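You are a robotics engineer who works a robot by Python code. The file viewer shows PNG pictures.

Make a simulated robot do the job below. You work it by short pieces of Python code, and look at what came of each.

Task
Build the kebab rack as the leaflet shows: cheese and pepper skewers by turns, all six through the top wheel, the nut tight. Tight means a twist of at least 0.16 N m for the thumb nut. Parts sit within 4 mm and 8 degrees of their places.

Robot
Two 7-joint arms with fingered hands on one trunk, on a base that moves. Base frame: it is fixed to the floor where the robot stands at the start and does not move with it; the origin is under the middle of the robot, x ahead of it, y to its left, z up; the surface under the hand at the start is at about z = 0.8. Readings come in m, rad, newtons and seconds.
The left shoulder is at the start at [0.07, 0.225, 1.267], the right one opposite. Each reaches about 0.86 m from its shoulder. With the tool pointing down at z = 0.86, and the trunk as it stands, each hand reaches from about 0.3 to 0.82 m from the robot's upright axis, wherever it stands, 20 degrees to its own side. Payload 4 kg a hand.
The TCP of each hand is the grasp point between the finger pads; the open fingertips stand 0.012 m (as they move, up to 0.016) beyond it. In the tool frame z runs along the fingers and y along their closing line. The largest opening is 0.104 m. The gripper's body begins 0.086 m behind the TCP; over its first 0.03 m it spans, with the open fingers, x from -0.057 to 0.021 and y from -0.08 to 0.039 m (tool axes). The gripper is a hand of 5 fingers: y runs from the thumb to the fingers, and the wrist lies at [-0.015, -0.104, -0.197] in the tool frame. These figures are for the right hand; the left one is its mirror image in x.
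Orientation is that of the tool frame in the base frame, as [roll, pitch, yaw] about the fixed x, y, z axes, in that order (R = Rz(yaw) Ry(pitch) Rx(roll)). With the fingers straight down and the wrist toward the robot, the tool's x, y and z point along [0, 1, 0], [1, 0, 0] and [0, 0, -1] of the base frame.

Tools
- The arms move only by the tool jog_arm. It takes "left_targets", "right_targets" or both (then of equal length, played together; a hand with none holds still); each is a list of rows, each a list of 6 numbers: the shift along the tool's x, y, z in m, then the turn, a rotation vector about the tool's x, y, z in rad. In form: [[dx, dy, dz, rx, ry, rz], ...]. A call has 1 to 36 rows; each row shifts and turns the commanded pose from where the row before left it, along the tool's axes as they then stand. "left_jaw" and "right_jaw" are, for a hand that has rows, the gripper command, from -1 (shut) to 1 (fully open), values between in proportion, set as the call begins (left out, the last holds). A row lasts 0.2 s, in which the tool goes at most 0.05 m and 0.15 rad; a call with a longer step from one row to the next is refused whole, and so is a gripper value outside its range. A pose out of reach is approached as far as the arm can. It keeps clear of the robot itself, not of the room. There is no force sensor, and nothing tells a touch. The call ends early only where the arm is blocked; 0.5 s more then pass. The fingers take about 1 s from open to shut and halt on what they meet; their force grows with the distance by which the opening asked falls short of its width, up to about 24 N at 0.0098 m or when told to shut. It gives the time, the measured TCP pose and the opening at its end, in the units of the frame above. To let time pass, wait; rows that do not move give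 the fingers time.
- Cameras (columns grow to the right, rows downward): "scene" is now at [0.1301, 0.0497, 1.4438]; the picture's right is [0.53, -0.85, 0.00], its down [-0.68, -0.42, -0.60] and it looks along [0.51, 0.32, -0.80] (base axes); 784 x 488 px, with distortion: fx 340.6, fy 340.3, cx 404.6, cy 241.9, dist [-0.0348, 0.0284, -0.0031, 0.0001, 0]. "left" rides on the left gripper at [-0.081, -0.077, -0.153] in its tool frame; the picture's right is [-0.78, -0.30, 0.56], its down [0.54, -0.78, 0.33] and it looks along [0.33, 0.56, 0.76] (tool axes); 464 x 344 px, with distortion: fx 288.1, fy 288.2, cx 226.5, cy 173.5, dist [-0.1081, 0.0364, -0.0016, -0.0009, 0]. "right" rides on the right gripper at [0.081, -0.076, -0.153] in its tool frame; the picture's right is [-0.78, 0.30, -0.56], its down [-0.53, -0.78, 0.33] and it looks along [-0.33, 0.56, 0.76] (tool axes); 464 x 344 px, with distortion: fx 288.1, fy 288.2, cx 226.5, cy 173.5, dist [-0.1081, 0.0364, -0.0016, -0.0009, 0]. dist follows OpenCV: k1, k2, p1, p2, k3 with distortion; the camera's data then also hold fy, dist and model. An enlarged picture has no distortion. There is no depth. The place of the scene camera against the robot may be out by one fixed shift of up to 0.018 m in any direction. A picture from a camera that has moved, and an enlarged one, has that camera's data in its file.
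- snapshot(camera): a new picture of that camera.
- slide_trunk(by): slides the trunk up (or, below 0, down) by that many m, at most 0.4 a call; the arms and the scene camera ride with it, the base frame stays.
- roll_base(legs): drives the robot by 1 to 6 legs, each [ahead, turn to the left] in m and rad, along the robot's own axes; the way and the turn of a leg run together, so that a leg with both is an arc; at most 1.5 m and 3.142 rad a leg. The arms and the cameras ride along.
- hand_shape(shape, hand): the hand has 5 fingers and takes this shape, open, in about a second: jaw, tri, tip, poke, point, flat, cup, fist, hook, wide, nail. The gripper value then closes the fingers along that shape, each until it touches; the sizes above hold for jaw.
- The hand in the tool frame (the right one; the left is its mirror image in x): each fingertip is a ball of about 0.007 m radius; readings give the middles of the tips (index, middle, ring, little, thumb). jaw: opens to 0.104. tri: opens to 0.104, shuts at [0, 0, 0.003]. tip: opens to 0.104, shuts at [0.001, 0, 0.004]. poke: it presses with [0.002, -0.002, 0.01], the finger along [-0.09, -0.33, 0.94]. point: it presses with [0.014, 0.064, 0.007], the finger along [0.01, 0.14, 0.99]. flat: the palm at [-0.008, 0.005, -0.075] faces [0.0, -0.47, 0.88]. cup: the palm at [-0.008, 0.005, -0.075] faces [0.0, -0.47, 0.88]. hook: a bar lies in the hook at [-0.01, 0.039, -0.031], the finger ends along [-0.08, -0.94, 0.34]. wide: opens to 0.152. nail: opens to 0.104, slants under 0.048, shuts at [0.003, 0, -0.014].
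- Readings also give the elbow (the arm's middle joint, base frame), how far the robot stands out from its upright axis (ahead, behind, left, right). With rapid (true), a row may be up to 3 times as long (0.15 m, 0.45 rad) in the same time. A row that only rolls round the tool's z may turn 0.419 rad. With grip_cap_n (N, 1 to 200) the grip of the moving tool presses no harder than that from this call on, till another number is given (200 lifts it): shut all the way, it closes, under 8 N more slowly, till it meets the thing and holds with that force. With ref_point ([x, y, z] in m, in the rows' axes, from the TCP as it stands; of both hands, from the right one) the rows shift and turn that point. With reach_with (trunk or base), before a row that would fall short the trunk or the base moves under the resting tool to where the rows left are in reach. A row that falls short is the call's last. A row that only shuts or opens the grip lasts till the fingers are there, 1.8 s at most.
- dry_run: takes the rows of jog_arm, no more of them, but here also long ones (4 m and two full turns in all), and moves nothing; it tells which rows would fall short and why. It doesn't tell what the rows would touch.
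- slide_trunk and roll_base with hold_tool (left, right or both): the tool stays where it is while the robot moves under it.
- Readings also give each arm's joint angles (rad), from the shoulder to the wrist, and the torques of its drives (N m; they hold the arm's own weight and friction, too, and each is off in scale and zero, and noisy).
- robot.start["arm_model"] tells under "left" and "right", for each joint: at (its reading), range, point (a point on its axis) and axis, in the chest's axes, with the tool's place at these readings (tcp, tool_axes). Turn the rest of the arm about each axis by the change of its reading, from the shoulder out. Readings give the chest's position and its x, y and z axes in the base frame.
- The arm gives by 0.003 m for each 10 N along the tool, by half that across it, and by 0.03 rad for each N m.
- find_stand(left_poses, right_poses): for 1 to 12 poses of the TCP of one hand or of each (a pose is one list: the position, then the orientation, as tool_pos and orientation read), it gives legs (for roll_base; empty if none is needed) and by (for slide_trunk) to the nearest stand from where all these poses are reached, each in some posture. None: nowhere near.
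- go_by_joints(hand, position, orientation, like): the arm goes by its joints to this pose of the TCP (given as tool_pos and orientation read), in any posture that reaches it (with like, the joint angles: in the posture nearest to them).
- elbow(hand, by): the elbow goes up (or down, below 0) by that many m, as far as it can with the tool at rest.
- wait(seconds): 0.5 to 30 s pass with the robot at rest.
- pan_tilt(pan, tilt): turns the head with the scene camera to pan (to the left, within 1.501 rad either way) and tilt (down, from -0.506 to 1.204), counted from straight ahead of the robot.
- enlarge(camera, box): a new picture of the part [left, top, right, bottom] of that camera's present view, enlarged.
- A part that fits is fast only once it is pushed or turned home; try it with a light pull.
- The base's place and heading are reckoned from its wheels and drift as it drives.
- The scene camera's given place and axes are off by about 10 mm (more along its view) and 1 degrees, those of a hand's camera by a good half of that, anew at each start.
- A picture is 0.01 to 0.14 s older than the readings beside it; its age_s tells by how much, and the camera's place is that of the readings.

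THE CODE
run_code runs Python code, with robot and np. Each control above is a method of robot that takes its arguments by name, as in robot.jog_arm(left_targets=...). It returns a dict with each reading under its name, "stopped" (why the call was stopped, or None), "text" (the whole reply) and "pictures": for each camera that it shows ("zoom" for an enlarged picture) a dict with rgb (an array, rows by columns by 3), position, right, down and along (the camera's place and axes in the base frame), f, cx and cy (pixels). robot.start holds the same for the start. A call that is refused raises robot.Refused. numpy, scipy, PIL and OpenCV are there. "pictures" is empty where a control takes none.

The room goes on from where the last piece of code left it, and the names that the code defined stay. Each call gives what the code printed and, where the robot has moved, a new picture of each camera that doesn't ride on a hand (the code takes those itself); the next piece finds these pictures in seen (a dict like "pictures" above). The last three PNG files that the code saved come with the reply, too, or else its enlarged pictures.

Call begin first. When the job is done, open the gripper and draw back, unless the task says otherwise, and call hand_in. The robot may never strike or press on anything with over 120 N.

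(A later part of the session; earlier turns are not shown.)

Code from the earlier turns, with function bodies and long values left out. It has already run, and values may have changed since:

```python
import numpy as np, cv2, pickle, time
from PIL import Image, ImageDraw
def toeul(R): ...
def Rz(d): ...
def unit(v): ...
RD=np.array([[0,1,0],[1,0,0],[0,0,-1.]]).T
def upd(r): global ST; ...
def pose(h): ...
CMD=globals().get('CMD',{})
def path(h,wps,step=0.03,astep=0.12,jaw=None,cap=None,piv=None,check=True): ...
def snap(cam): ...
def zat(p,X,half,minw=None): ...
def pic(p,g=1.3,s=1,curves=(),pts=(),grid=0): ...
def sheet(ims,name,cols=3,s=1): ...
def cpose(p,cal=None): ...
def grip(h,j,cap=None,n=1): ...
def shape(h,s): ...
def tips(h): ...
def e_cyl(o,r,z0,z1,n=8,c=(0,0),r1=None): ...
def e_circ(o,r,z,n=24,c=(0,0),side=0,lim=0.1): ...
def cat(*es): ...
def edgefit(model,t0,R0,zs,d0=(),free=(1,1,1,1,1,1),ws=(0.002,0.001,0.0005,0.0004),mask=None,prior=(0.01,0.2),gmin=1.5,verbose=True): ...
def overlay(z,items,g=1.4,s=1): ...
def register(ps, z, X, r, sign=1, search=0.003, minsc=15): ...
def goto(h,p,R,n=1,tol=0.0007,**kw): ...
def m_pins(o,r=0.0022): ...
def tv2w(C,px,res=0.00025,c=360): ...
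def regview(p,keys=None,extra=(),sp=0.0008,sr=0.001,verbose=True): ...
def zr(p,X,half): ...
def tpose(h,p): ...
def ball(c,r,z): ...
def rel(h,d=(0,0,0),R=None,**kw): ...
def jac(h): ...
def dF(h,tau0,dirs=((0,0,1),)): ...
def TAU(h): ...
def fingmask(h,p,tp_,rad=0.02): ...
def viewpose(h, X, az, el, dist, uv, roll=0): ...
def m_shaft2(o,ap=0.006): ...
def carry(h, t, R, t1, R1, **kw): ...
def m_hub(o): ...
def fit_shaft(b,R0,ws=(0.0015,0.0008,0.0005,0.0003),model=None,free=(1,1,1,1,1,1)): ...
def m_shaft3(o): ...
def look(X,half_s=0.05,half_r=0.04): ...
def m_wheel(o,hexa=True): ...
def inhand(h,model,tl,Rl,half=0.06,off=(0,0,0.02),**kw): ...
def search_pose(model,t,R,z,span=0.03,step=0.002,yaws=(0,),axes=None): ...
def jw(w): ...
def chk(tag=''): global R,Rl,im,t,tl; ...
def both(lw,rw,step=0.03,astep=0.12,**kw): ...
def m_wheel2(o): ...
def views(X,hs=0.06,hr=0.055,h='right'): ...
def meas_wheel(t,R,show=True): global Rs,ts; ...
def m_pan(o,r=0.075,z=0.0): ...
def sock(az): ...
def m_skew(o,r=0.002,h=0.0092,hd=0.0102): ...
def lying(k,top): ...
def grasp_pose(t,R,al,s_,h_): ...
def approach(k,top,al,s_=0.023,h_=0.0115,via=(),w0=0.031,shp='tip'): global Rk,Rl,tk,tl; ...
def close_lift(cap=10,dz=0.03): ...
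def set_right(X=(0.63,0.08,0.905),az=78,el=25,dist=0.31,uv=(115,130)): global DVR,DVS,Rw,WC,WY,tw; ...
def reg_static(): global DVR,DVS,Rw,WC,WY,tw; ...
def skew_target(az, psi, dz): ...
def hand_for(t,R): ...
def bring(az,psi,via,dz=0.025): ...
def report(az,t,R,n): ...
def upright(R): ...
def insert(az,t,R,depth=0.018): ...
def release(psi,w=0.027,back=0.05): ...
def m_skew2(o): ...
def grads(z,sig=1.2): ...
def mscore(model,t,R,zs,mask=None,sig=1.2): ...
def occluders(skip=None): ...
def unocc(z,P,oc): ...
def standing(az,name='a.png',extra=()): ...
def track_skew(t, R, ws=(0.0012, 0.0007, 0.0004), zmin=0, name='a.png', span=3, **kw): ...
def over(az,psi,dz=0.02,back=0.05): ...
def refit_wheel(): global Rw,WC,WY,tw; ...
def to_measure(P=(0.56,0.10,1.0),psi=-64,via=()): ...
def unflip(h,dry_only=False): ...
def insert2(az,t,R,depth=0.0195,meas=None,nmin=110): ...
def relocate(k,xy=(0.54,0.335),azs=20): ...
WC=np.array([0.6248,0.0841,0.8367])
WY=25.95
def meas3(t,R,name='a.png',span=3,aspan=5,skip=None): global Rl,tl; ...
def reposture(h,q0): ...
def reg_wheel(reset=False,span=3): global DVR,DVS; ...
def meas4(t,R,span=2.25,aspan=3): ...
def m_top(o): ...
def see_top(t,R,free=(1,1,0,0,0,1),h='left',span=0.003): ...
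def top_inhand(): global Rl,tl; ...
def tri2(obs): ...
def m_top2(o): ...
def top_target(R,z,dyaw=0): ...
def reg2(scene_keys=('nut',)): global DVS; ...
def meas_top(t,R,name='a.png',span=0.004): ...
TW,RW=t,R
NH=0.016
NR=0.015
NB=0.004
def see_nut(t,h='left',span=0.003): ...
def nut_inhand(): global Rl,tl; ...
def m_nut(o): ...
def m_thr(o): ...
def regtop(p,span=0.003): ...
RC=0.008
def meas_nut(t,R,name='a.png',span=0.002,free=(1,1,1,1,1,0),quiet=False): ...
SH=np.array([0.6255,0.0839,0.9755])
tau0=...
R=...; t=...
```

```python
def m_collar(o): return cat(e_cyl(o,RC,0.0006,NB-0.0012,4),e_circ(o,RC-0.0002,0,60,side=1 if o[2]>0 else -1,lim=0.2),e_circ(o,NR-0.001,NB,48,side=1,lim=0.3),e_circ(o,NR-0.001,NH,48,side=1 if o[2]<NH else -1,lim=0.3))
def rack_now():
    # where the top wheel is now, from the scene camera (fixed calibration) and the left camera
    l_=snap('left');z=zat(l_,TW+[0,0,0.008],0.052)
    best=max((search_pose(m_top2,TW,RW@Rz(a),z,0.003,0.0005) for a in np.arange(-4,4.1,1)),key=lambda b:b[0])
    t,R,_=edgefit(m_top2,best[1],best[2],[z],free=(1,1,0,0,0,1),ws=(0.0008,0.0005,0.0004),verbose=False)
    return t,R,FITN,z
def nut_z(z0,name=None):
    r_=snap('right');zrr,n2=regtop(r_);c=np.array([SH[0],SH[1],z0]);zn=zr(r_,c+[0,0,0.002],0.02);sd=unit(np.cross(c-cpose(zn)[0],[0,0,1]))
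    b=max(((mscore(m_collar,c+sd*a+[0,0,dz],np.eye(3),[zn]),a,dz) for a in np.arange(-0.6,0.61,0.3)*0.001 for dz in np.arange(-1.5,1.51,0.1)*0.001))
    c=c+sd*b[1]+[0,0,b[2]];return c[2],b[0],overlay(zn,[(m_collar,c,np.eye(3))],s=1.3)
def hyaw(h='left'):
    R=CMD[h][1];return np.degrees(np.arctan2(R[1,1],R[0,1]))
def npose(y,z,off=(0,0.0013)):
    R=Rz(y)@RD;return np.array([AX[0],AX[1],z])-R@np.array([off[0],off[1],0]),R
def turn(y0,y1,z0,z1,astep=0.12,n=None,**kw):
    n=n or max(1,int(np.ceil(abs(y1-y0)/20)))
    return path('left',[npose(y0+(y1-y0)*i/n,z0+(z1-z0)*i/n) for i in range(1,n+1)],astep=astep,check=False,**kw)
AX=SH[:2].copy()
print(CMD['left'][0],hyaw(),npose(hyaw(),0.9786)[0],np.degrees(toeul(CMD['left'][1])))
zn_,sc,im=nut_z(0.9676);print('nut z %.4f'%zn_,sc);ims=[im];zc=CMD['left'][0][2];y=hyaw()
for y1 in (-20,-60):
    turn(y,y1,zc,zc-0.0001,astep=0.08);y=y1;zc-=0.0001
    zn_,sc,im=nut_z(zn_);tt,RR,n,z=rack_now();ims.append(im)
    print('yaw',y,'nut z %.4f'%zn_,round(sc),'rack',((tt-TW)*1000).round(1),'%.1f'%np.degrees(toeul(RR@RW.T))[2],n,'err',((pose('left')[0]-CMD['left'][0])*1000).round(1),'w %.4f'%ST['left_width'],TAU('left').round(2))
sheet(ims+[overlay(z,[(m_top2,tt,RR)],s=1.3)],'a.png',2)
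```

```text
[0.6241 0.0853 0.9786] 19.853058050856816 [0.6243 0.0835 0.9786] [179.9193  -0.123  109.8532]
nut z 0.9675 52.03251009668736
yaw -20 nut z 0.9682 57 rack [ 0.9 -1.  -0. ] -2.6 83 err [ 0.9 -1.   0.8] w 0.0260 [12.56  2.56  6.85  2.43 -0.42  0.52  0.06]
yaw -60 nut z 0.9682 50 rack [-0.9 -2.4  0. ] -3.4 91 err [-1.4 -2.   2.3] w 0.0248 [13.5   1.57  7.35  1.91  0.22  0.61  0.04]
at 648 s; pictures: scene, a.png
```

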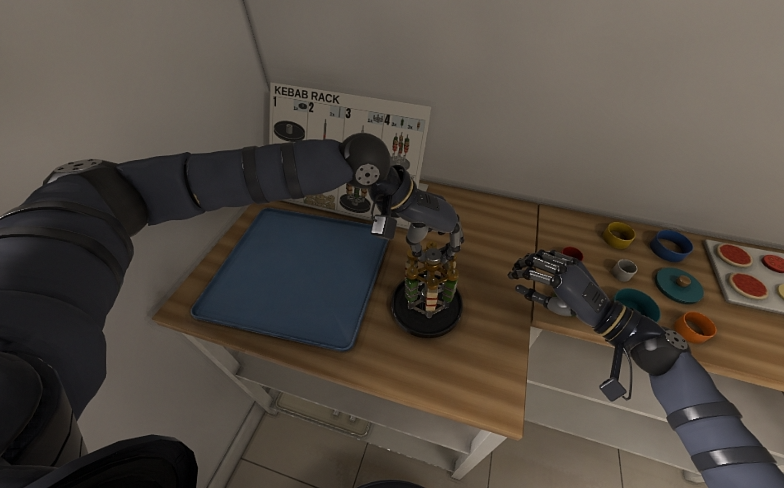

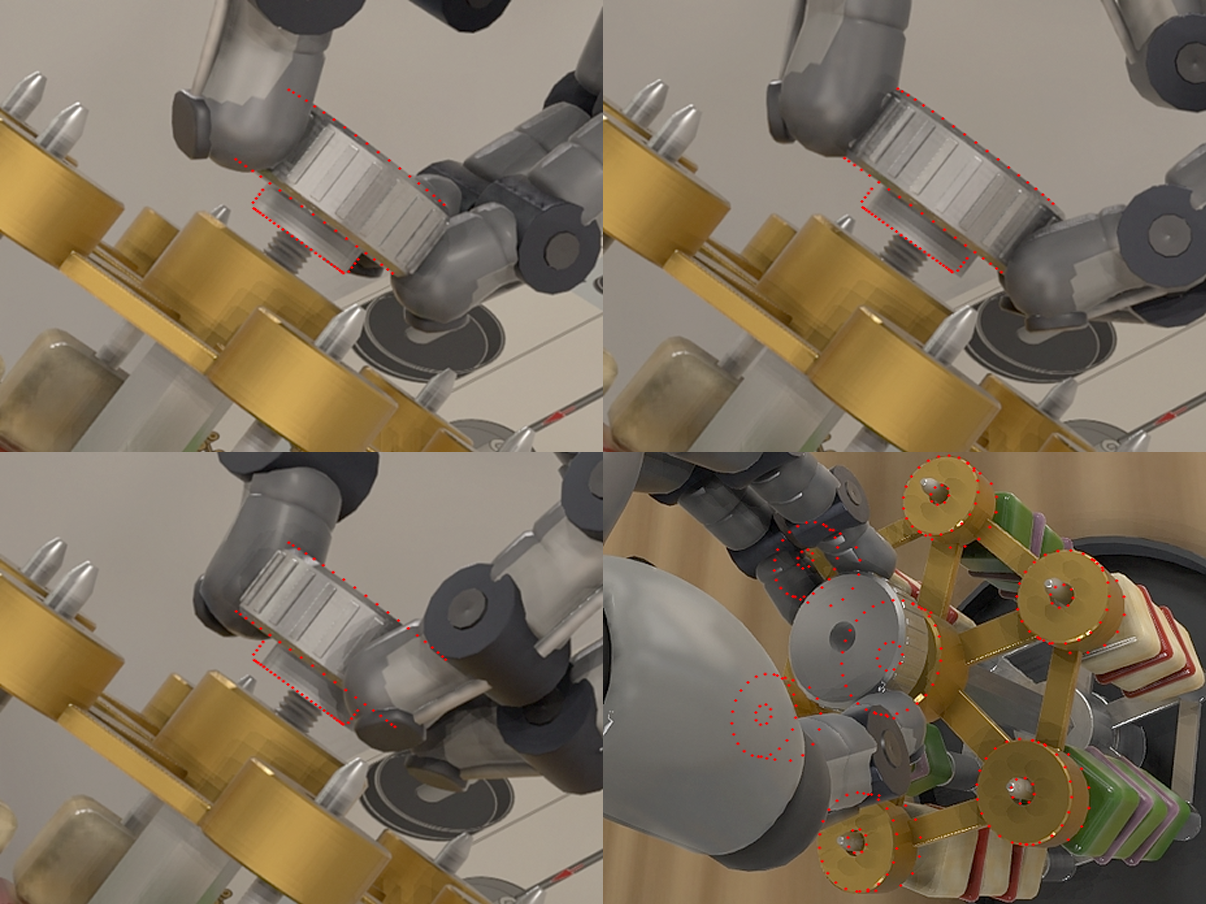

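```python
def m_hubtop(o): return cat(e_circ(o,0.0128,0.016,80,side=1 if o[2]<0.016 else -1,lim=0.1),e_cyl(o,0.0135,0.011,0.015,5))
def gap(g0=0.004,span=1.5,s_=1.3):
    r_=snap('right');c=np.array([TW[0],TW[1],TW[2]]);zn=zat(r_,c+[0,0,0.021],0.02);sd=unit(np.cross(c-cpose(zn)[0],[0,0,1]))
    _,c,_=search_pose(m_hubtop,c,np.eye(3),zn,0.004,0.0003,axes=[sd,[0,0,1]])
    b=max(((mscore(m_hubtop,c+sd*a+[0,0,dz],np.eye(3),[zn]),a,dz) for a in np.arange(-0.3,0.31,0.1)*0.001 for dz in np.arange(-.3,.31,0.05)*0.001));c=c+sd*b[1]+[0,0,b[2]]
    c2=c+[0,0,0.016+g0]
    b=max(((mscore(m_collar,c2+sd*a+[0,0,dz],np.eye(3),[zn]),a,dz) for a in np.arange(-0.9,0.91,0.3)*0.001 for dz in np.arange(-span,span+.01,0.05)*0.001))
    c2=c2+sd*b[1]+[0,0,b[2]];return g0+b[2],b[0],overlay(zn,[(m_collar,c2,np.eye(3)),(m_hubtop,c,np.eye(3))],s=s_)
g,sc,im=gap(0.0044);print('gap %.2f'%(g*1000),sc);ims=[im]
for y1 in (-100,-140):
    turn(y,y1,zc,zc-0.0001,astep=0.08);y=y1;zc-=0.0001
    g,sc,im=gap(g);tt,RR,n,z=rack_now();ims.append(im)
    print('yaw',y,'gap %.2f'%(g*1000),round(sc),'rack',((tt-TW)*1000).round(1),'%.1f'%np.degrees(toeul(RR@RW.T))[2],n,'err',((pose('left')[0]-CMD['left'][0])*1000).round(1),'w %.4f'%ST['left_width'],TAU('left').round(2))
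sheet(ims+[overlay(z,[(m_top2,tt,RR)],s=1.3)],'a.png',2)
```

```text
gap 4.30 54.779651209153336
yaw -100 gap 4.25 55 rack [-1.7 -0.9 -0. ] -3.8 80 err [-1.4 -1.1  0.7] w 0.0247 [14.56  0.79  7.14  2.26  0.82  0.2   0.04]
yaw -140 gap 4.30 53 rack [-1.  -0.1  0. ] -4.3 96 err [-0.5  0.   1.8] w 0.0251 [16.58  0.05  6.36  2.29  0.67 -0.12  0.09]
at 653 s; pictures: scene, a.png
```

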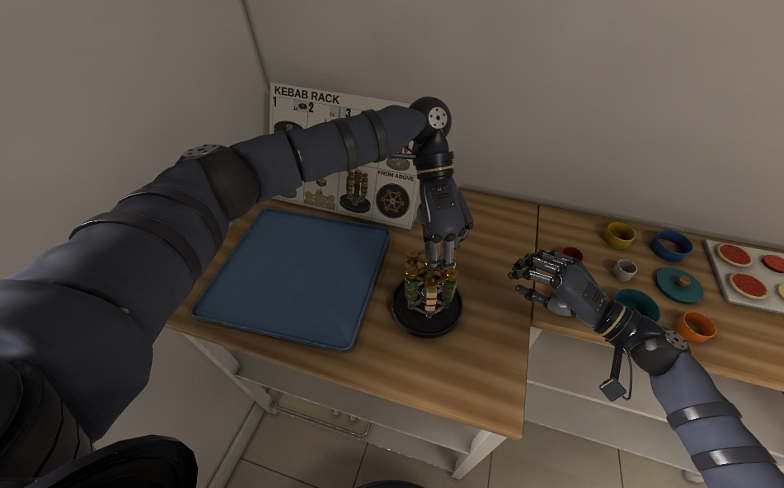

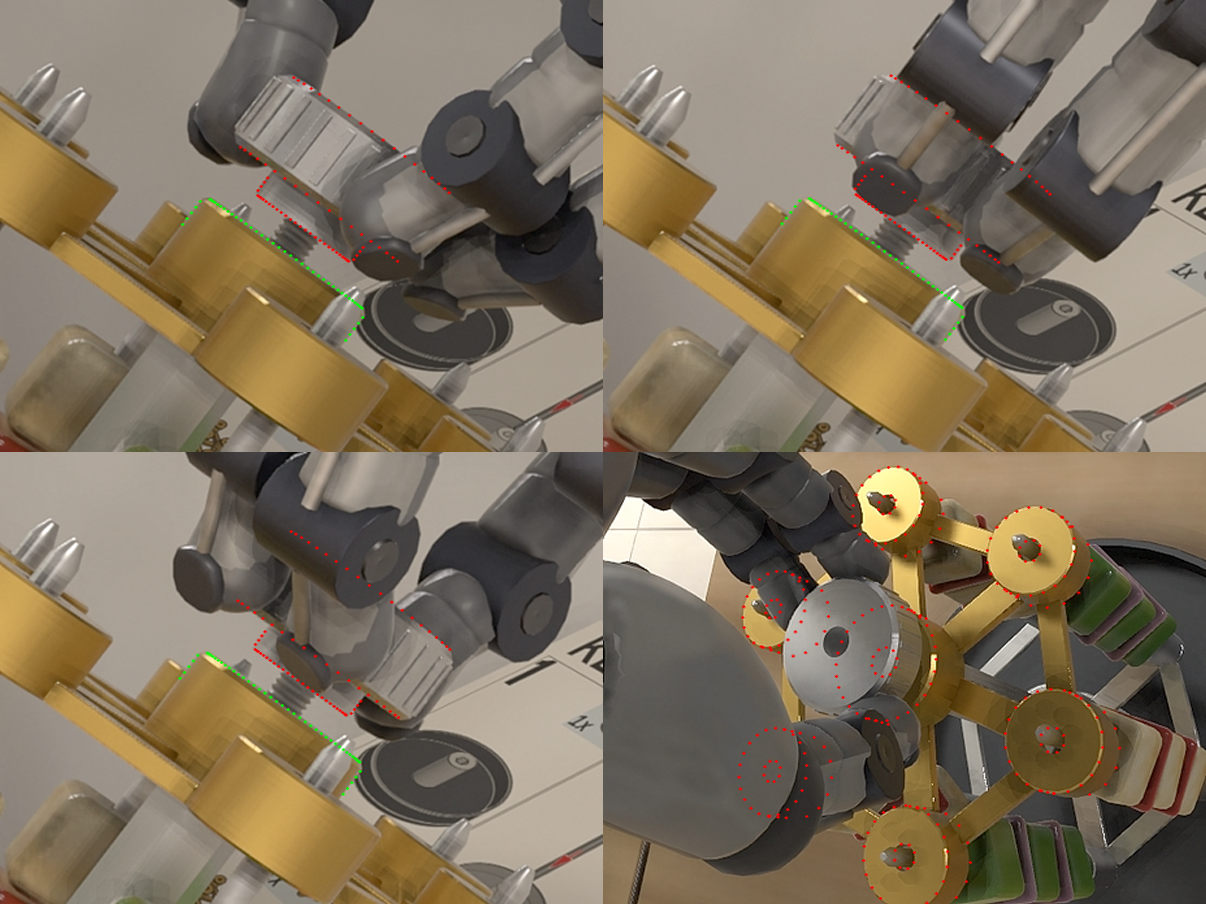

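```python
def regrip(y0,y1,zt,wopen=0.038,cap=10,look=True,g=0.004):
    grip('left',jw(wopen),n=3);zc=CMD['left'][0][2];out=None
    turn(y0,y0,zc,zt+0.002,n=1)
    if look:
        turn(y0,-15,zt+0.002,zt+0.002,astep=0.14);out=gap(g);turn(-15,y1,zt+0.002,zt,astep=0.14)
    else: turn(y0,y1,zt+0.002,zt,astep=0.14)
    return out
def pinch(cap=10):
    grip('left',jw(0.031),cap=cap,n=2);grip('left',-1,cap=cap,n=2)
ims=[];GAPS=[]
for k in range(2):
    zt=0.9632+g+0.0128
    g,sc,im=regrip(y,20,zt,g=g);ims.append(im);GAPS.append(g);print('gap %.2f'%(g*1000),round(sc))
    pinch();print('w %.4f'%ST['left_width'],(tips('left')[[0,1,4]]*1000).round(1).tolist())
    turn(20,15,zt,zt-0.002,n=1);turn(15,-140,zt-0.002,zt-0.0024,astep=0.09);y=-140
    tt,RR,n,z=rack_now();print('rack',((tt-TW)*1000).round(1),'%.1f'%np.degrees(toeul(RR@RW.T))[2],n,'err',((pose('left')[0]-CMD['left'][0])*1000).round(1),'w %.4f'%ST['left_width'],TAU('left').round(2))
g,sc,im=regrip(y,20,zt,g=g);y=20;ims.append(im);GAPS.append(g);print('gap %.2f'%(g*1000),round(sc))
sheet(ims+[overlay(z,[(m_top2,tt,RR)],s=1.3)],'a.png',2)
```

```text
gap 4.15 59
w 0.0242 [[-9.0, 18.6, 3.6], [8.4, 18.3, 4.1], [-0.3, -19.0, 2.9]]
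rack [-0.6 -0.7  0. ] -4.9 85 err [-1.  -0.3  2.6] w 0.0251 [17.23 -0.14  6.44  1.98  0.69  0.01  0.08]
gap 3.75 59
w 0.0244 [[-7.9, 18.1, 3.1], [8.6, 19.5, 3.7], [-0.5, -19.7, 3.0]]
rack [ 0.1 -0.6  0. ] -4.4 83 err [-0.6 -0.6  1.4] w 0.0223 [16.27  0.02  5.85  1.59  0.5   0.12 -0.02]
gap 3.15 60
at 698 s; pictures: scene, a.png
```

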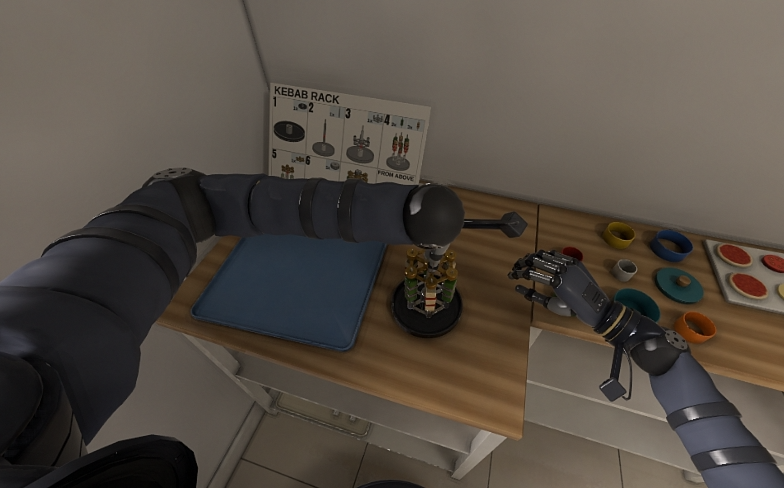

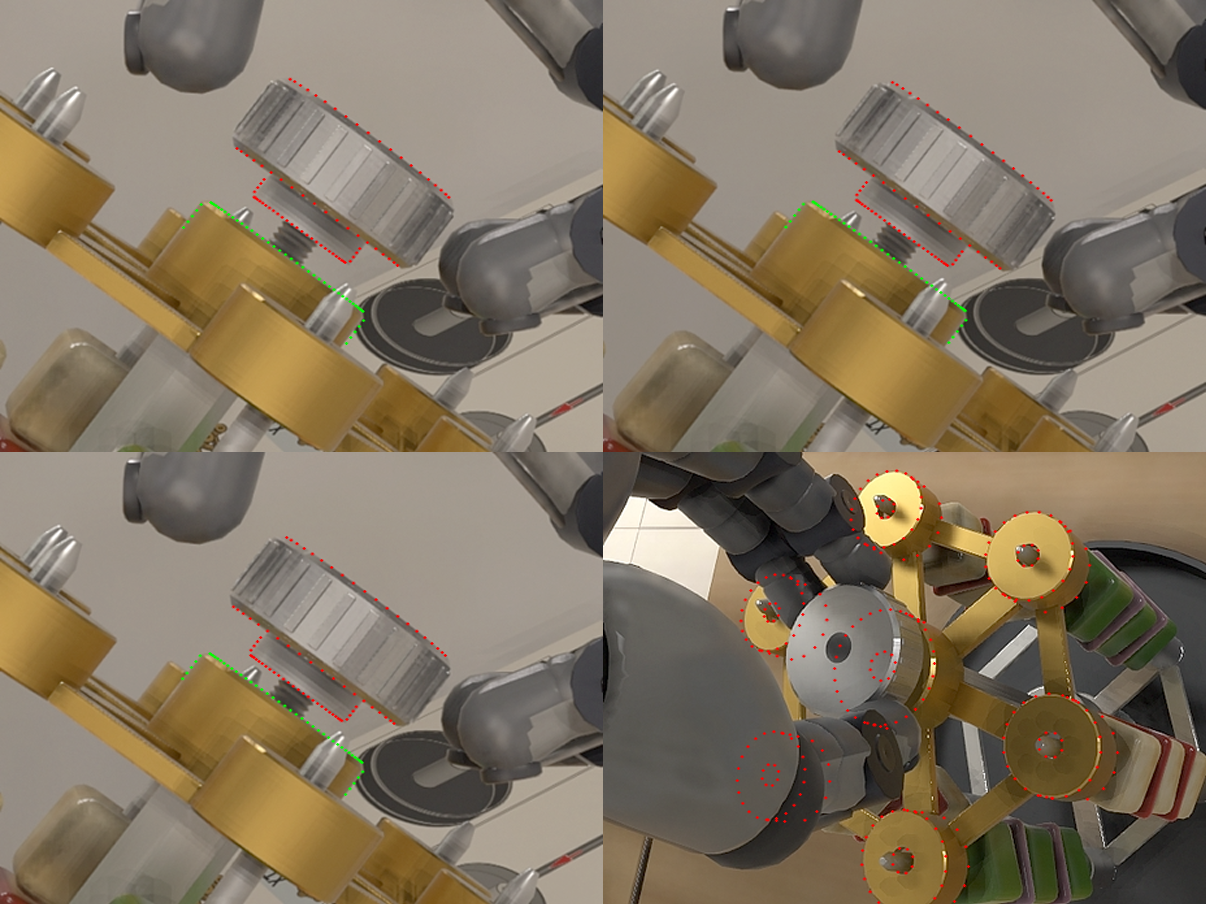

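```python
FREE=[]
def wrench(h,dt,lateral=True):
    # least-squares force (xyz) and twist about z at the TCP from a change of joint torques
    Jv,Jw=jac(h);w=1/np.array([0.5,0.5,0.3,0.3,0.08,0.08,0.04]);A=np.c_[Jv,Jw[:,2]]
    reg=np.diag([1/5,1/5,1/5,1/1.0])
    return np.linalg.lstsq(np.r_[A*w[:,None],reg],np.r_[dt*w,np.zeros(4)],rcond=None)[0]
ims=[]
for k in range(4):
    zt=0.9632+g+0.0128
    turn(20,20,CMD['left'][0][2],zt,n=1);pinch();rec={}
    y=20
    for y1 in (-20,-60,-100,-140):
        turn(y,y1,zt-0.0008 if y<20 else zt,zt-0.0008,astep=0.09);y=y1;rec[y1]=TAU('left').copy()
    FREE.append(rec);print('q7 torque',[round(rec[a][6],3) for a in rec],'w %.4f'%ST['left_width'])
    g,sc,im=regrip(y,20,zt,g=g-0.0004);y=20;ims.append(im);GAPS.append(g);print('gap %.2f'%(g*1000),round(sc))
    if g<0.001: break
sheet(ims,'a.png',2)
```

```text
q7 torque [np.float64(-0.02), np.float64(0.08), np.float64(0.04), np.float64(0.02)] w 0.0256
gap 2.85 62
q7 torque [np.float64(0.13), np.float64(0.04), np.float64(0.07), np.float64(0.02)] w 0.0215
gap 2.40 63
q7 torque [np.float64(0.03), np.float64(0.04), np.float64(0.02), np.float64(-0.01)] w 0.0200
gap 1.85 63
q7 torque [np.float64(0.03), np.float64(0.02), np.float64(0.04), np.float64(0.13)] w 0.0201
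gap 1.50 63
at 775 s; pictures: scene, a.png
```

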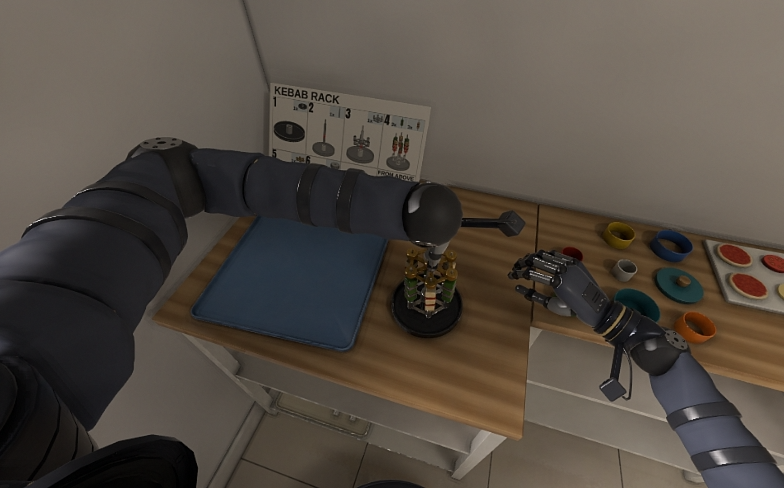

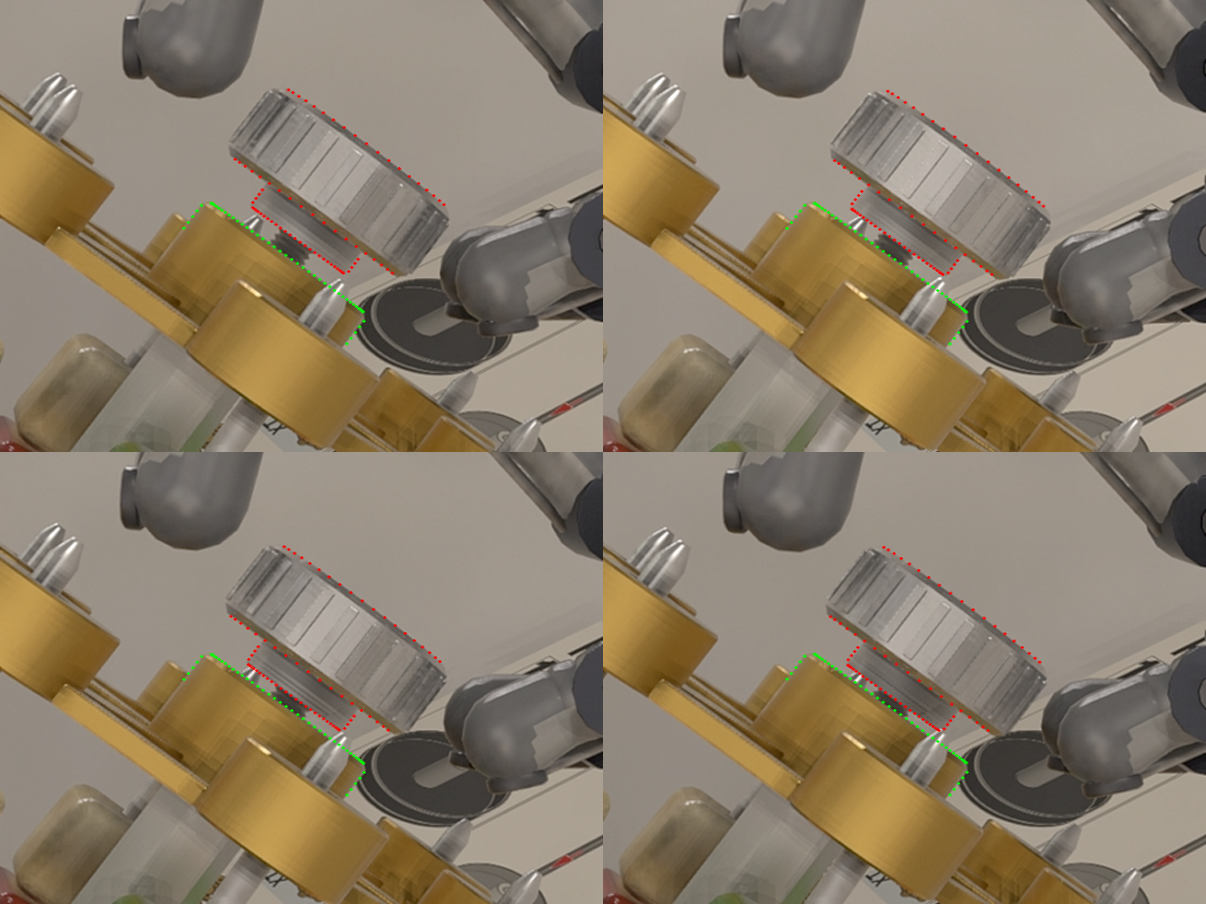

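```python
def m_pan(o): return cat(e_circ(o,RP,0.0,90,side=-1,lim=-0.3),e_circ(o,RP,-0.015,60,side=1,lim=0.3))
def rack_state(name='a.png',show=True):
    global TW,RW,WC,WY,AX
    s=snap('scene');r_=snap('right');l_=snap('left');zs=[zat(p,TW+[0,0,0.008],0.052) for p in (s,r_,l_)];zs=[z for z in zs if z is not None]
    best=max((search_pose(m_top2,TW,RW@Rz(a),zs[0],0.004,0.0005) for a in np.arange(-12,12.1,1)),key=lambda b:b[0])
    mk=lambda z,P,Pl:np.hypot(Pl[:,0],Pl[:,1])>0.02
    TW,RW,_=edgefit(m_top2,best[1],best[2],zs[:1],free=(1,1,0,0,0,1),ws=(0.0008,0.0005,0.0004),verbose=False,mask=mk);n1=FITN
    ty=(np.degrees(toeul(RW))[2]-WY+30)%60-30+WY
    zb=[zat(p,WC+[0,0,0.012],0.05) for p in (s,r_)];oc=[o for o in occluders() if o[2]>0.86 or o[1]==0.0078]+[(TW[:2],0.053,0.947,0.96)]
    m=lambda z,P,Pl:unocc(z,P,oc)&((Pl[:,2]<0.023)|(np.hypot(Pl[:,0],Pl[:,1])>0.02))
    c0=np.r_[TW[:2],WC[2]];z=zb[1];o=cpose(z)[0];vd=unit(c0-o);sd=unit(np.cross(vd,[0,0,1]));ud=np.cross(sd,vd);g_=np.arange(-3,3.1,0.75)*0.001
    b=max((mscore(m_wheel2,c0+sd*a+ud*c,Rz(ty-30+yy),[z],m),a,c,yy) for a in g_ for c in g_ for yy in np.arange(-8,8.1,1))
    tw_,Rw_,_=edgefit(m_wheel2,c0+sd*b[1]+ud*b[2],Rz(ty-30+b[3]),[z],ws=(0.0008,0.0005,0.0004),free=(1,1,1,0,0,1),mask=m,verbose=False,prior=(0.001,0.1));n2=FITN
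    by=np.degrees(toeul(Rw_))[2]+30;WC=np.r_[TW[:2],WC[2]];WY=by;AX=TW[:2].copy()
    print('top',n1,TW.round(4),'yaw %.1f'%ty,'bottom',n2,tw_.round(4),'yaw %.1f'%by,'twist %.1f'%(ty-by))
    ims=[overlay(zs[0],[(m_top2,TW,RW)]),overlay(z,[(m_wheel2,tw_,Rw_)],s=1.4),overlay(zb[0],[(m_wheel2,WC,Rw_)]),pic(zat(r_,[WC[0],WC[1],0.90],0.095),s=1.4)]
    if name: sheet(ims,name,2)
turn(20,20,CMD['left'][0][2],1.0,n=1);turn(20,-94,1.0,1.015,astep=0.14);y=-94
rack_state()
T=[]
for i in range(5): upd(robot.wait(seconds=0.5));T.append(TAU('left').copy())
print(np.array(T).round(2))
```

```text
top 107 [0.6259 0.0841 0.9472] yaw 19.9 bottom 55 [0.6249 0.0835 0.8372] yaw 24.6 twist -4.8
[[15.39  1.03  7.89  1.45  0.51  0.46  0.13]
 [15.27  1.25  7.78  1.24  0.54  0.41  0.09]
 [15.04  0.88  7.69  1.45  0.6   0.4   0.1 ]
 [14.99  0.72  8.03  1.35  0.57  0.43  0.06]
 [14.85  0.8   7.75  1.34  0.58  0.39  0.04]]
at 782 s; pictures: scene, a.png
```

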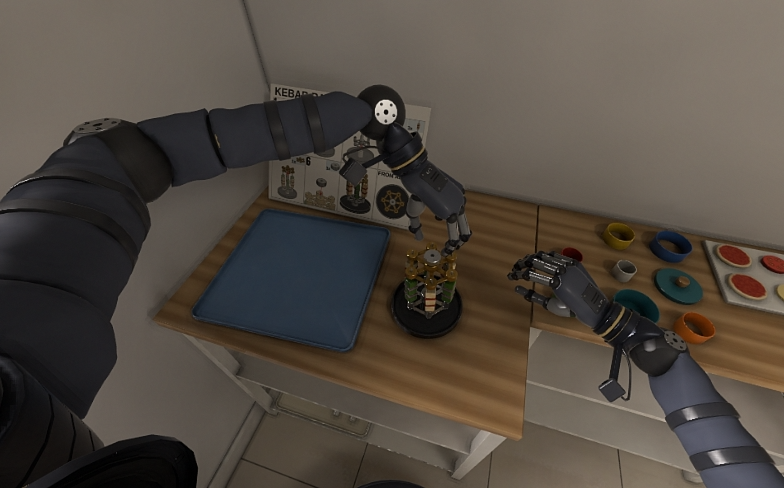

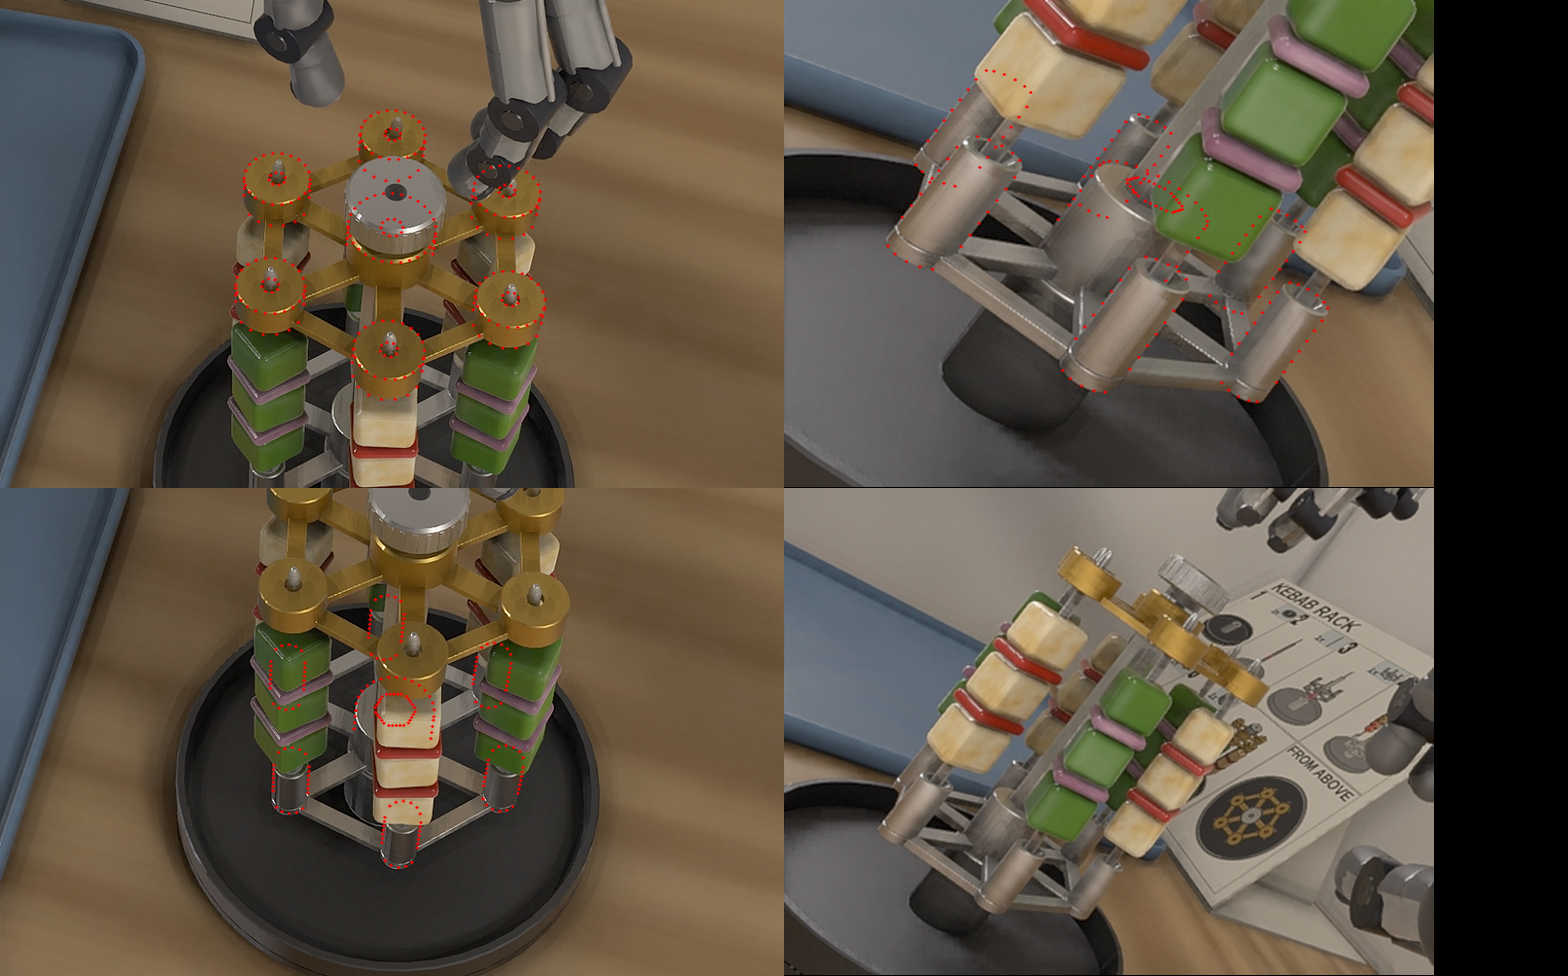

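```python
def tavg(n=4,h='left'):
    T=[TAU(h).copy()]
    for i in range(n-1): upd(robot.wait(seconds=0.5));T.append(TAU(h).copy())
    return np.mean(T,0)
AX=np.array([0.6255,0.0839]);ims=[]
zt=0.9632+g+0.0128
turn(y,20,1.015,1.0,astep=0.14);turn(20,20,1.0,zt+0.006,n=1)
for k in range(2):
    zt=0.9632+g+0.0128
    turn(20,20,CMD['left'][0][2],zt,n=1);pinch();rec={};y=20
    for y1 in (-20,-60,-100,-140):
        turn(y,y1,zt-0.0003,zt-0.0003,astep=0.09);y=y1;rec[y1]=tavg(4)
    FREE.append(rec);print('q5,6,7 torque',[rec[a][4:].round(2).tolist() for a in rec],'w %.4f'%ST['left_width'])
    g,sc,im=regrip(y,20,zt,g=g-0.0004);y=20;ims.append(im);GAPS.append(g);print('gap %.2f'%(g*1000),round(sc))
sheet(ims,'b.png',2)
turn(20,20,CMD['left'][0][2],1.0,n=1);turn(20,-94,1.0,1.015,astep=0.14);y=-94
rack_state()
```

```text
q5,6,7 torque [[-0.53, 0.5, 0.08], [0.28, 0.43, 0.1], [0.52, 0.01, 0.08], [0.5, -0.45, 0.12]] w 0.0235
gap 1.00 63
q5,6,7 torque [[-0.88, 0.55, 0.09], [-0.01, 0.85, 0.08], [0.62, 0.22, 0.09], [0.67, -0.42, 0.14]] w 0.0199
gap 0.75 64
top 116 [0.6258 0.0842 0.9472] yaw 23.5 bottom 57 [0.6251 0.0838 0.8372] yaw 24.2 twist -0.7
at 843 s; pictures: scene, b.png, a.png
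```

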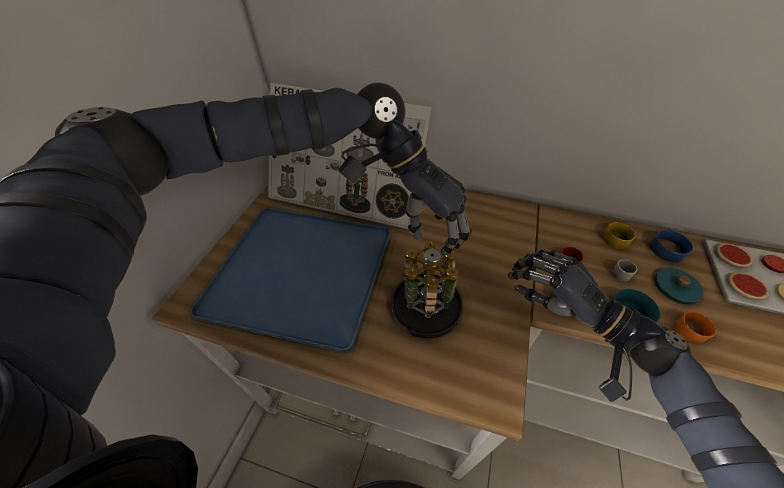

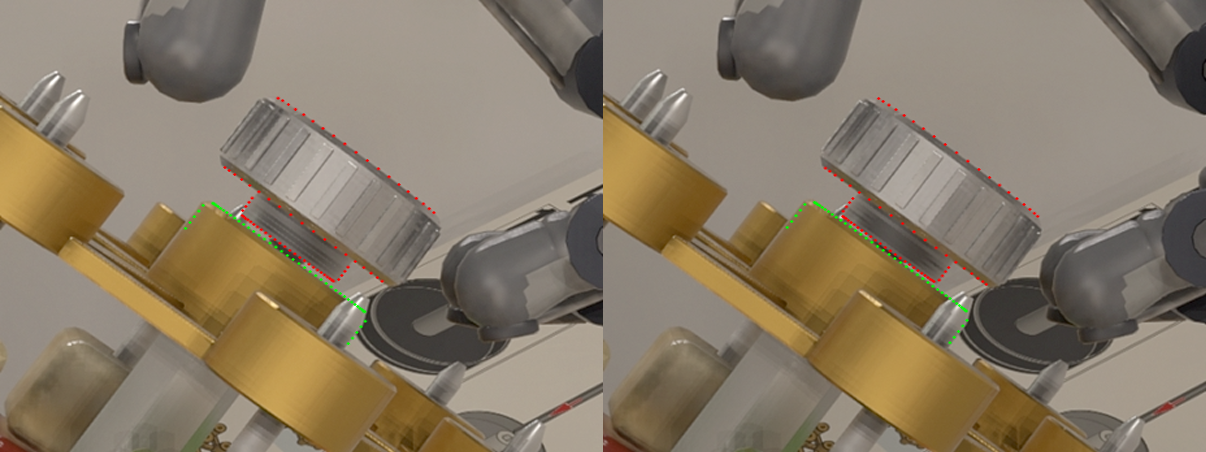

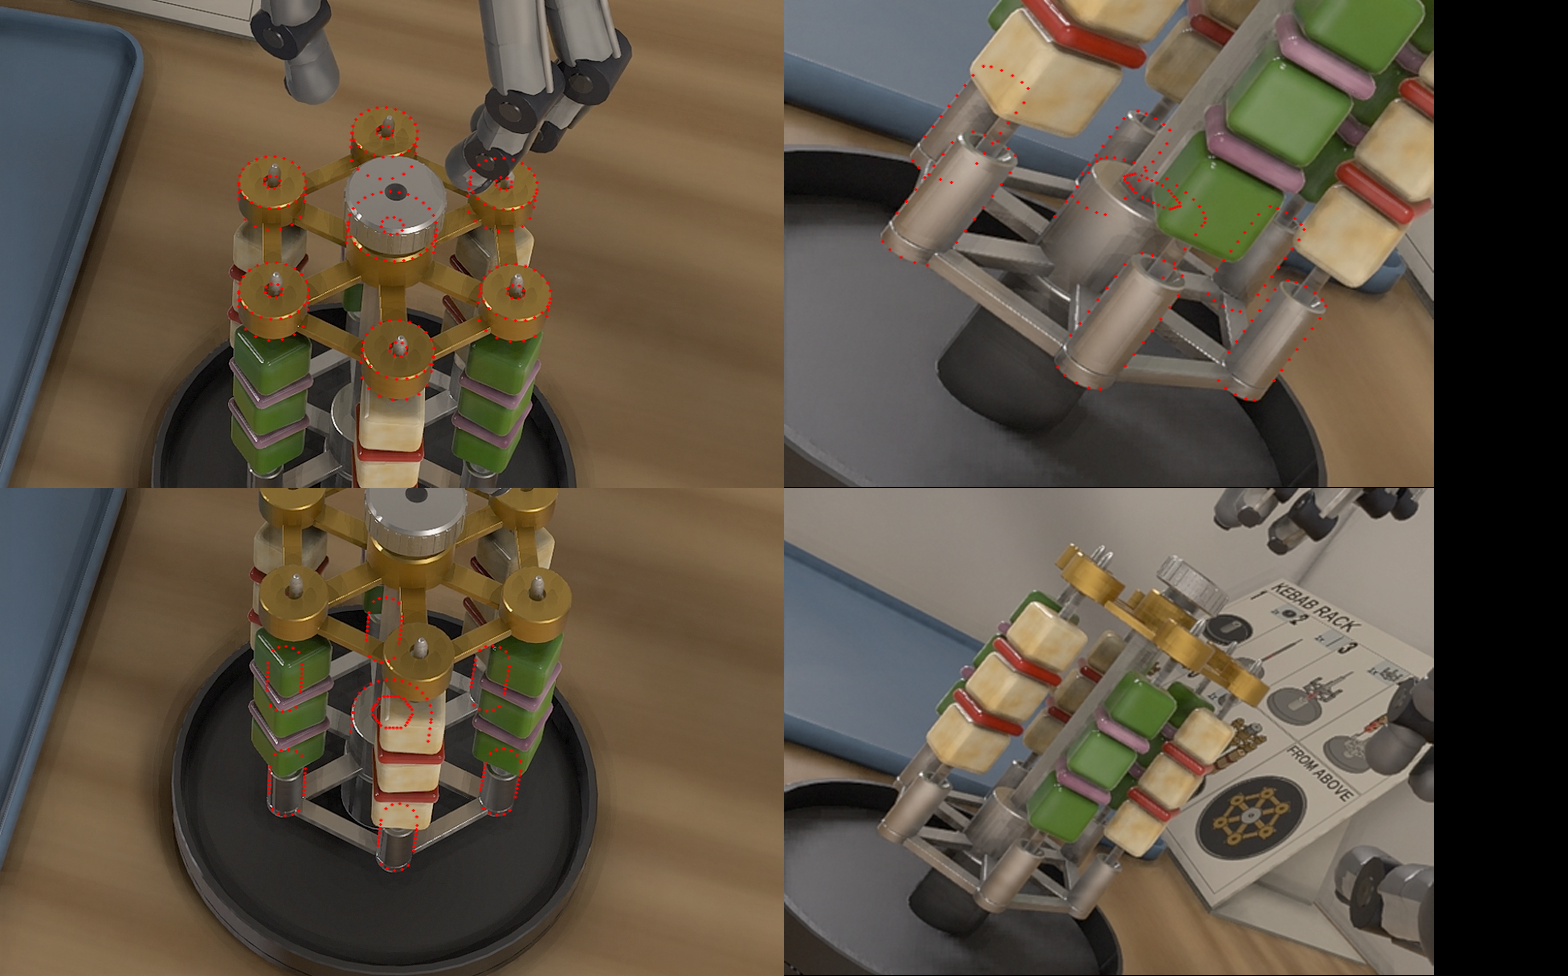

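```python
def release_up(y0,z1=0.990,wopen=0.036):
    grip('left',jw(wopen),n=3);turn(y0,y0,CMD['left'][0][2],z1,n=1)
zt=0.9632+g+0.0133
turn(y,20,1.015,1.0,astep=0.14);turn(20,20,1.0,zt+0.006,n=1);turn(20,20,zt+0.006,zt,n=1);pinch();rec={};y=20
print('w %.4f'%ST['left_width'],(tips('left')[[0,1,4]]*1000).round(1).tolist())
for y1 in (0,-20,-40,-60,-80,-100,-120,-140):
    turn(y,y1,zt-0.0003,zt-0.0003,astep=0.09);y=y1;rec[y1]=tavg(4);tt,RR,n,z=rack_now()
    print(y,rec[y][4:].round(2),'rack',((tt-TW)*1000).round(1)[:2],'%.1f'%np.degrees(toeul(RR@RW.T))[2],n,'w %.4f'%ST['left_width'],(tips('left')[[0,1,4],0]*1000).round(1))
    if rec[y][6]>0.2 or abs(np.degrees(toeul(RR@RW.T))[2])>3.9: break
FREE.append(rec);release_up(y);turn(y,-94,0.99,1.015,astep=0.14);y=-94
g,sc,im=gap(g-0.0004,span=0.6,s_=2);print('gap %.2f'%(g*1000),round(sc));Image.fromarray(im).save('b.png');rack_state()
```

```text
w 0.0219 [[-9.5, 19.2, 3.9], [8.5, 18.4, 3.8], [0.4, -19.8, 3.1]]
0 [-1.15  0.08  0.03] rack [ 0.3 -0.4] -4.8 101 w 0.0220 [-9.5  8.8 -0.7]
gap 0.75 63
top 127 [0.6258 0.0841 0.9472] yaw 19.3 bottom 49 [0.6251 0.0837 0.8371] yaw 24.1 twist -4.8
at 859 s; pictures: scene, b.png, a.png
```

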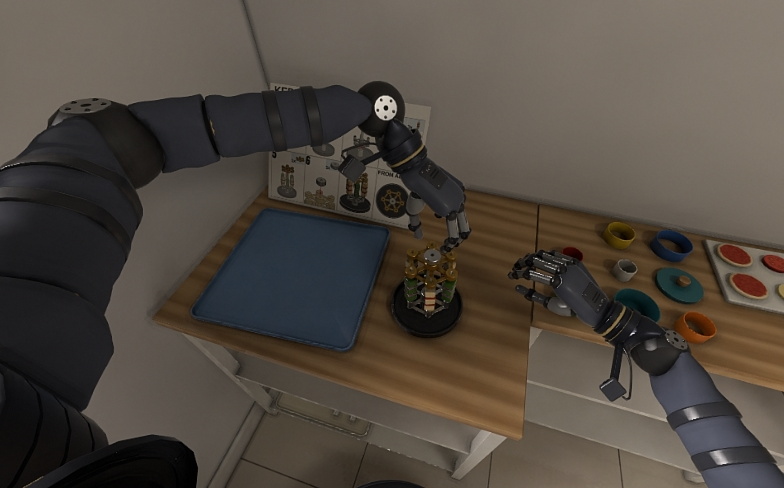

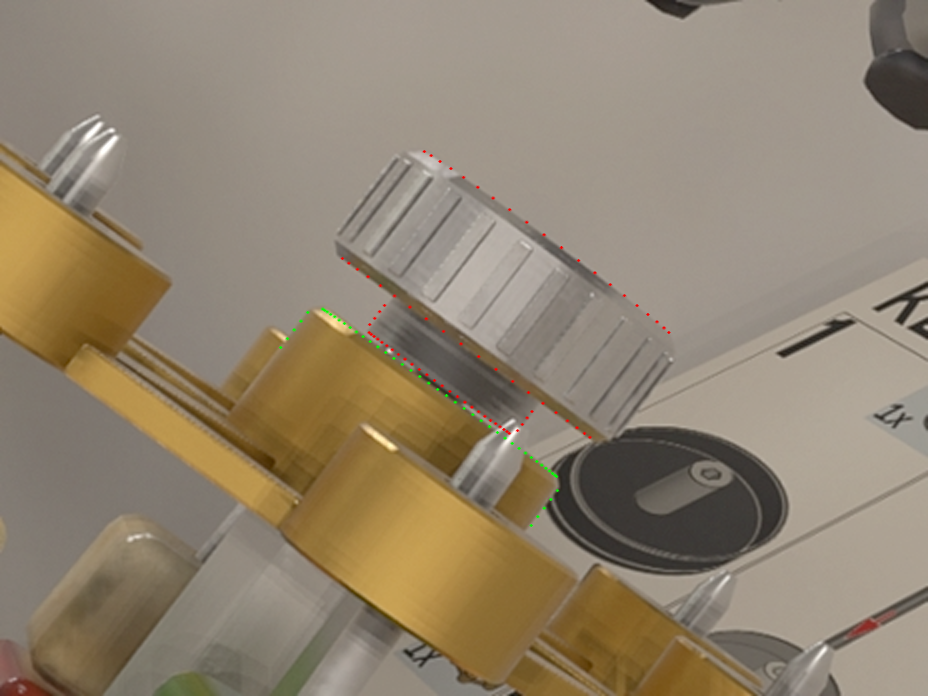

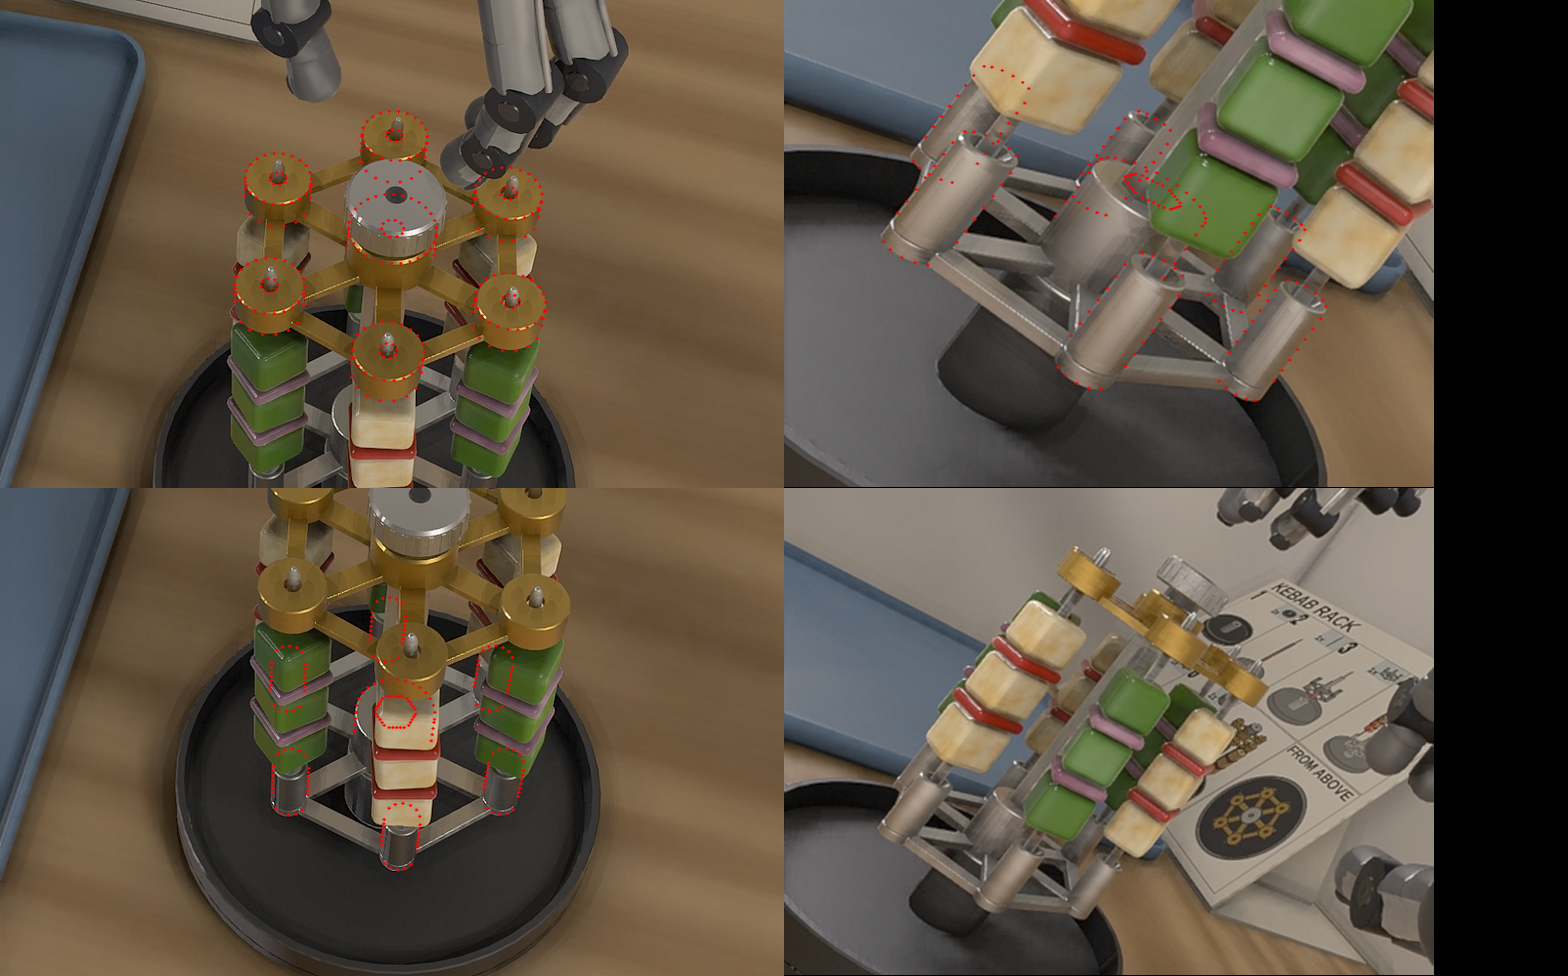

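```python
def stroke(ys,zt,cap=10,press=0.0003,lim=0.2,nt=3,y0=20):
    global y
    turn(y,y0,CMD['left'][0][2],0.995,astep=0.14);turn(y0,y0,0.995,zt+0.006,n=1);turn(y0,y0,zt+0.006,zt,n=1);pinch(cap);y=y0
    print('w %.4f'%ST['left_width'],(tips('left')[[0,1,4]]*1000).round(1).tolist())
    return goon(ys,zt-press,lim,nt)
def goon(ys,zc,lim=0.2,nt=3):
    global y
    rec={}
    for y1 in ys:
        turn(y,y1,zc,zc,astep=0.07);y=y1;rec[y1]=tavg(nt);tt,RR,n,z=rack_now();dy=np.degrees(toeul(RR@RW.T))[2]
        print(y,rec[y][4:].round(2),'rack',((tt-TW)*1000).round(1)[:2],'%.1f'%dy,n,'w %.4f'%ST['left_width'],'tips x',(tips('left')[[0,1,4],0]*1000).round(1),'yaw err %.2f'%np.degrees(toeul(pose('left')[1]@CMD['left'][1].T))[2])
        if rec[y][6]>lim or dy<-3: print('stop');break
    return rec
zt=0.9632+g+0.0133
FREE.append(stroke(range(0,-141,-20),zt))
release_up(y);turn(y,-94,0.99,1.015,astep=0.14);y=-94
g,sc,im=gap(g-0.0004,span=0.5,s_=2);print('gap %.2f'%(g*1000),round(sc));Image.fromarray(im).save('b.png');rack_state(None)
```

```text
w 0.0220 [[-9.1, 18.0, 4.0], [8.5, 19.2, 3.8], [0.3, -19.7, 3.1]]
0 [-0.99 -0.11 -0.02] rack [0.  1.6] -0.7 103 w 0.0225 tips x [-8.4  9.7  0.8] yaw err -0.34
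-20 [-0.2   1.02  0.07] rack [-0.   0.7] -0.8 89 w 0.0227 tips x [-9.1  8.4  1.6] yaw err -0.24
-40 [0.27 0.66 0.08] rack [-2.   0.1] 1.9 91 w 0.0219 tips x [-8.2  9.   2. ] yaw err -0.28
-60 [0.72 0.24 0.08] rack [-3.7 -1.7] 3.3 76 w 0.0231 tips x [-8.2  9.   0.7] yaw err -0.10
-80 [ 0.91 -0.88  0.17] rack [-3.  -0.9] -0.7 55 w 0.0209 tips x [-7.6  9.   1.6] yaw err -0.29
-100 [ 0.44 -1.6   0.19] rack [ 1.5 -3.2] -4.2 49 w 0.0123 tips x [-8.   8.9  0.8] yaw err -0.38
stop
gap 0.75 58
top 124 [0.6249 0.0831 0.9472] yaw 22.9 bottom 55 [0.6238 0.0826 0.837 ] yaw 23.8 twist -0.9
at 884 s; pictures: scene, b.png
```

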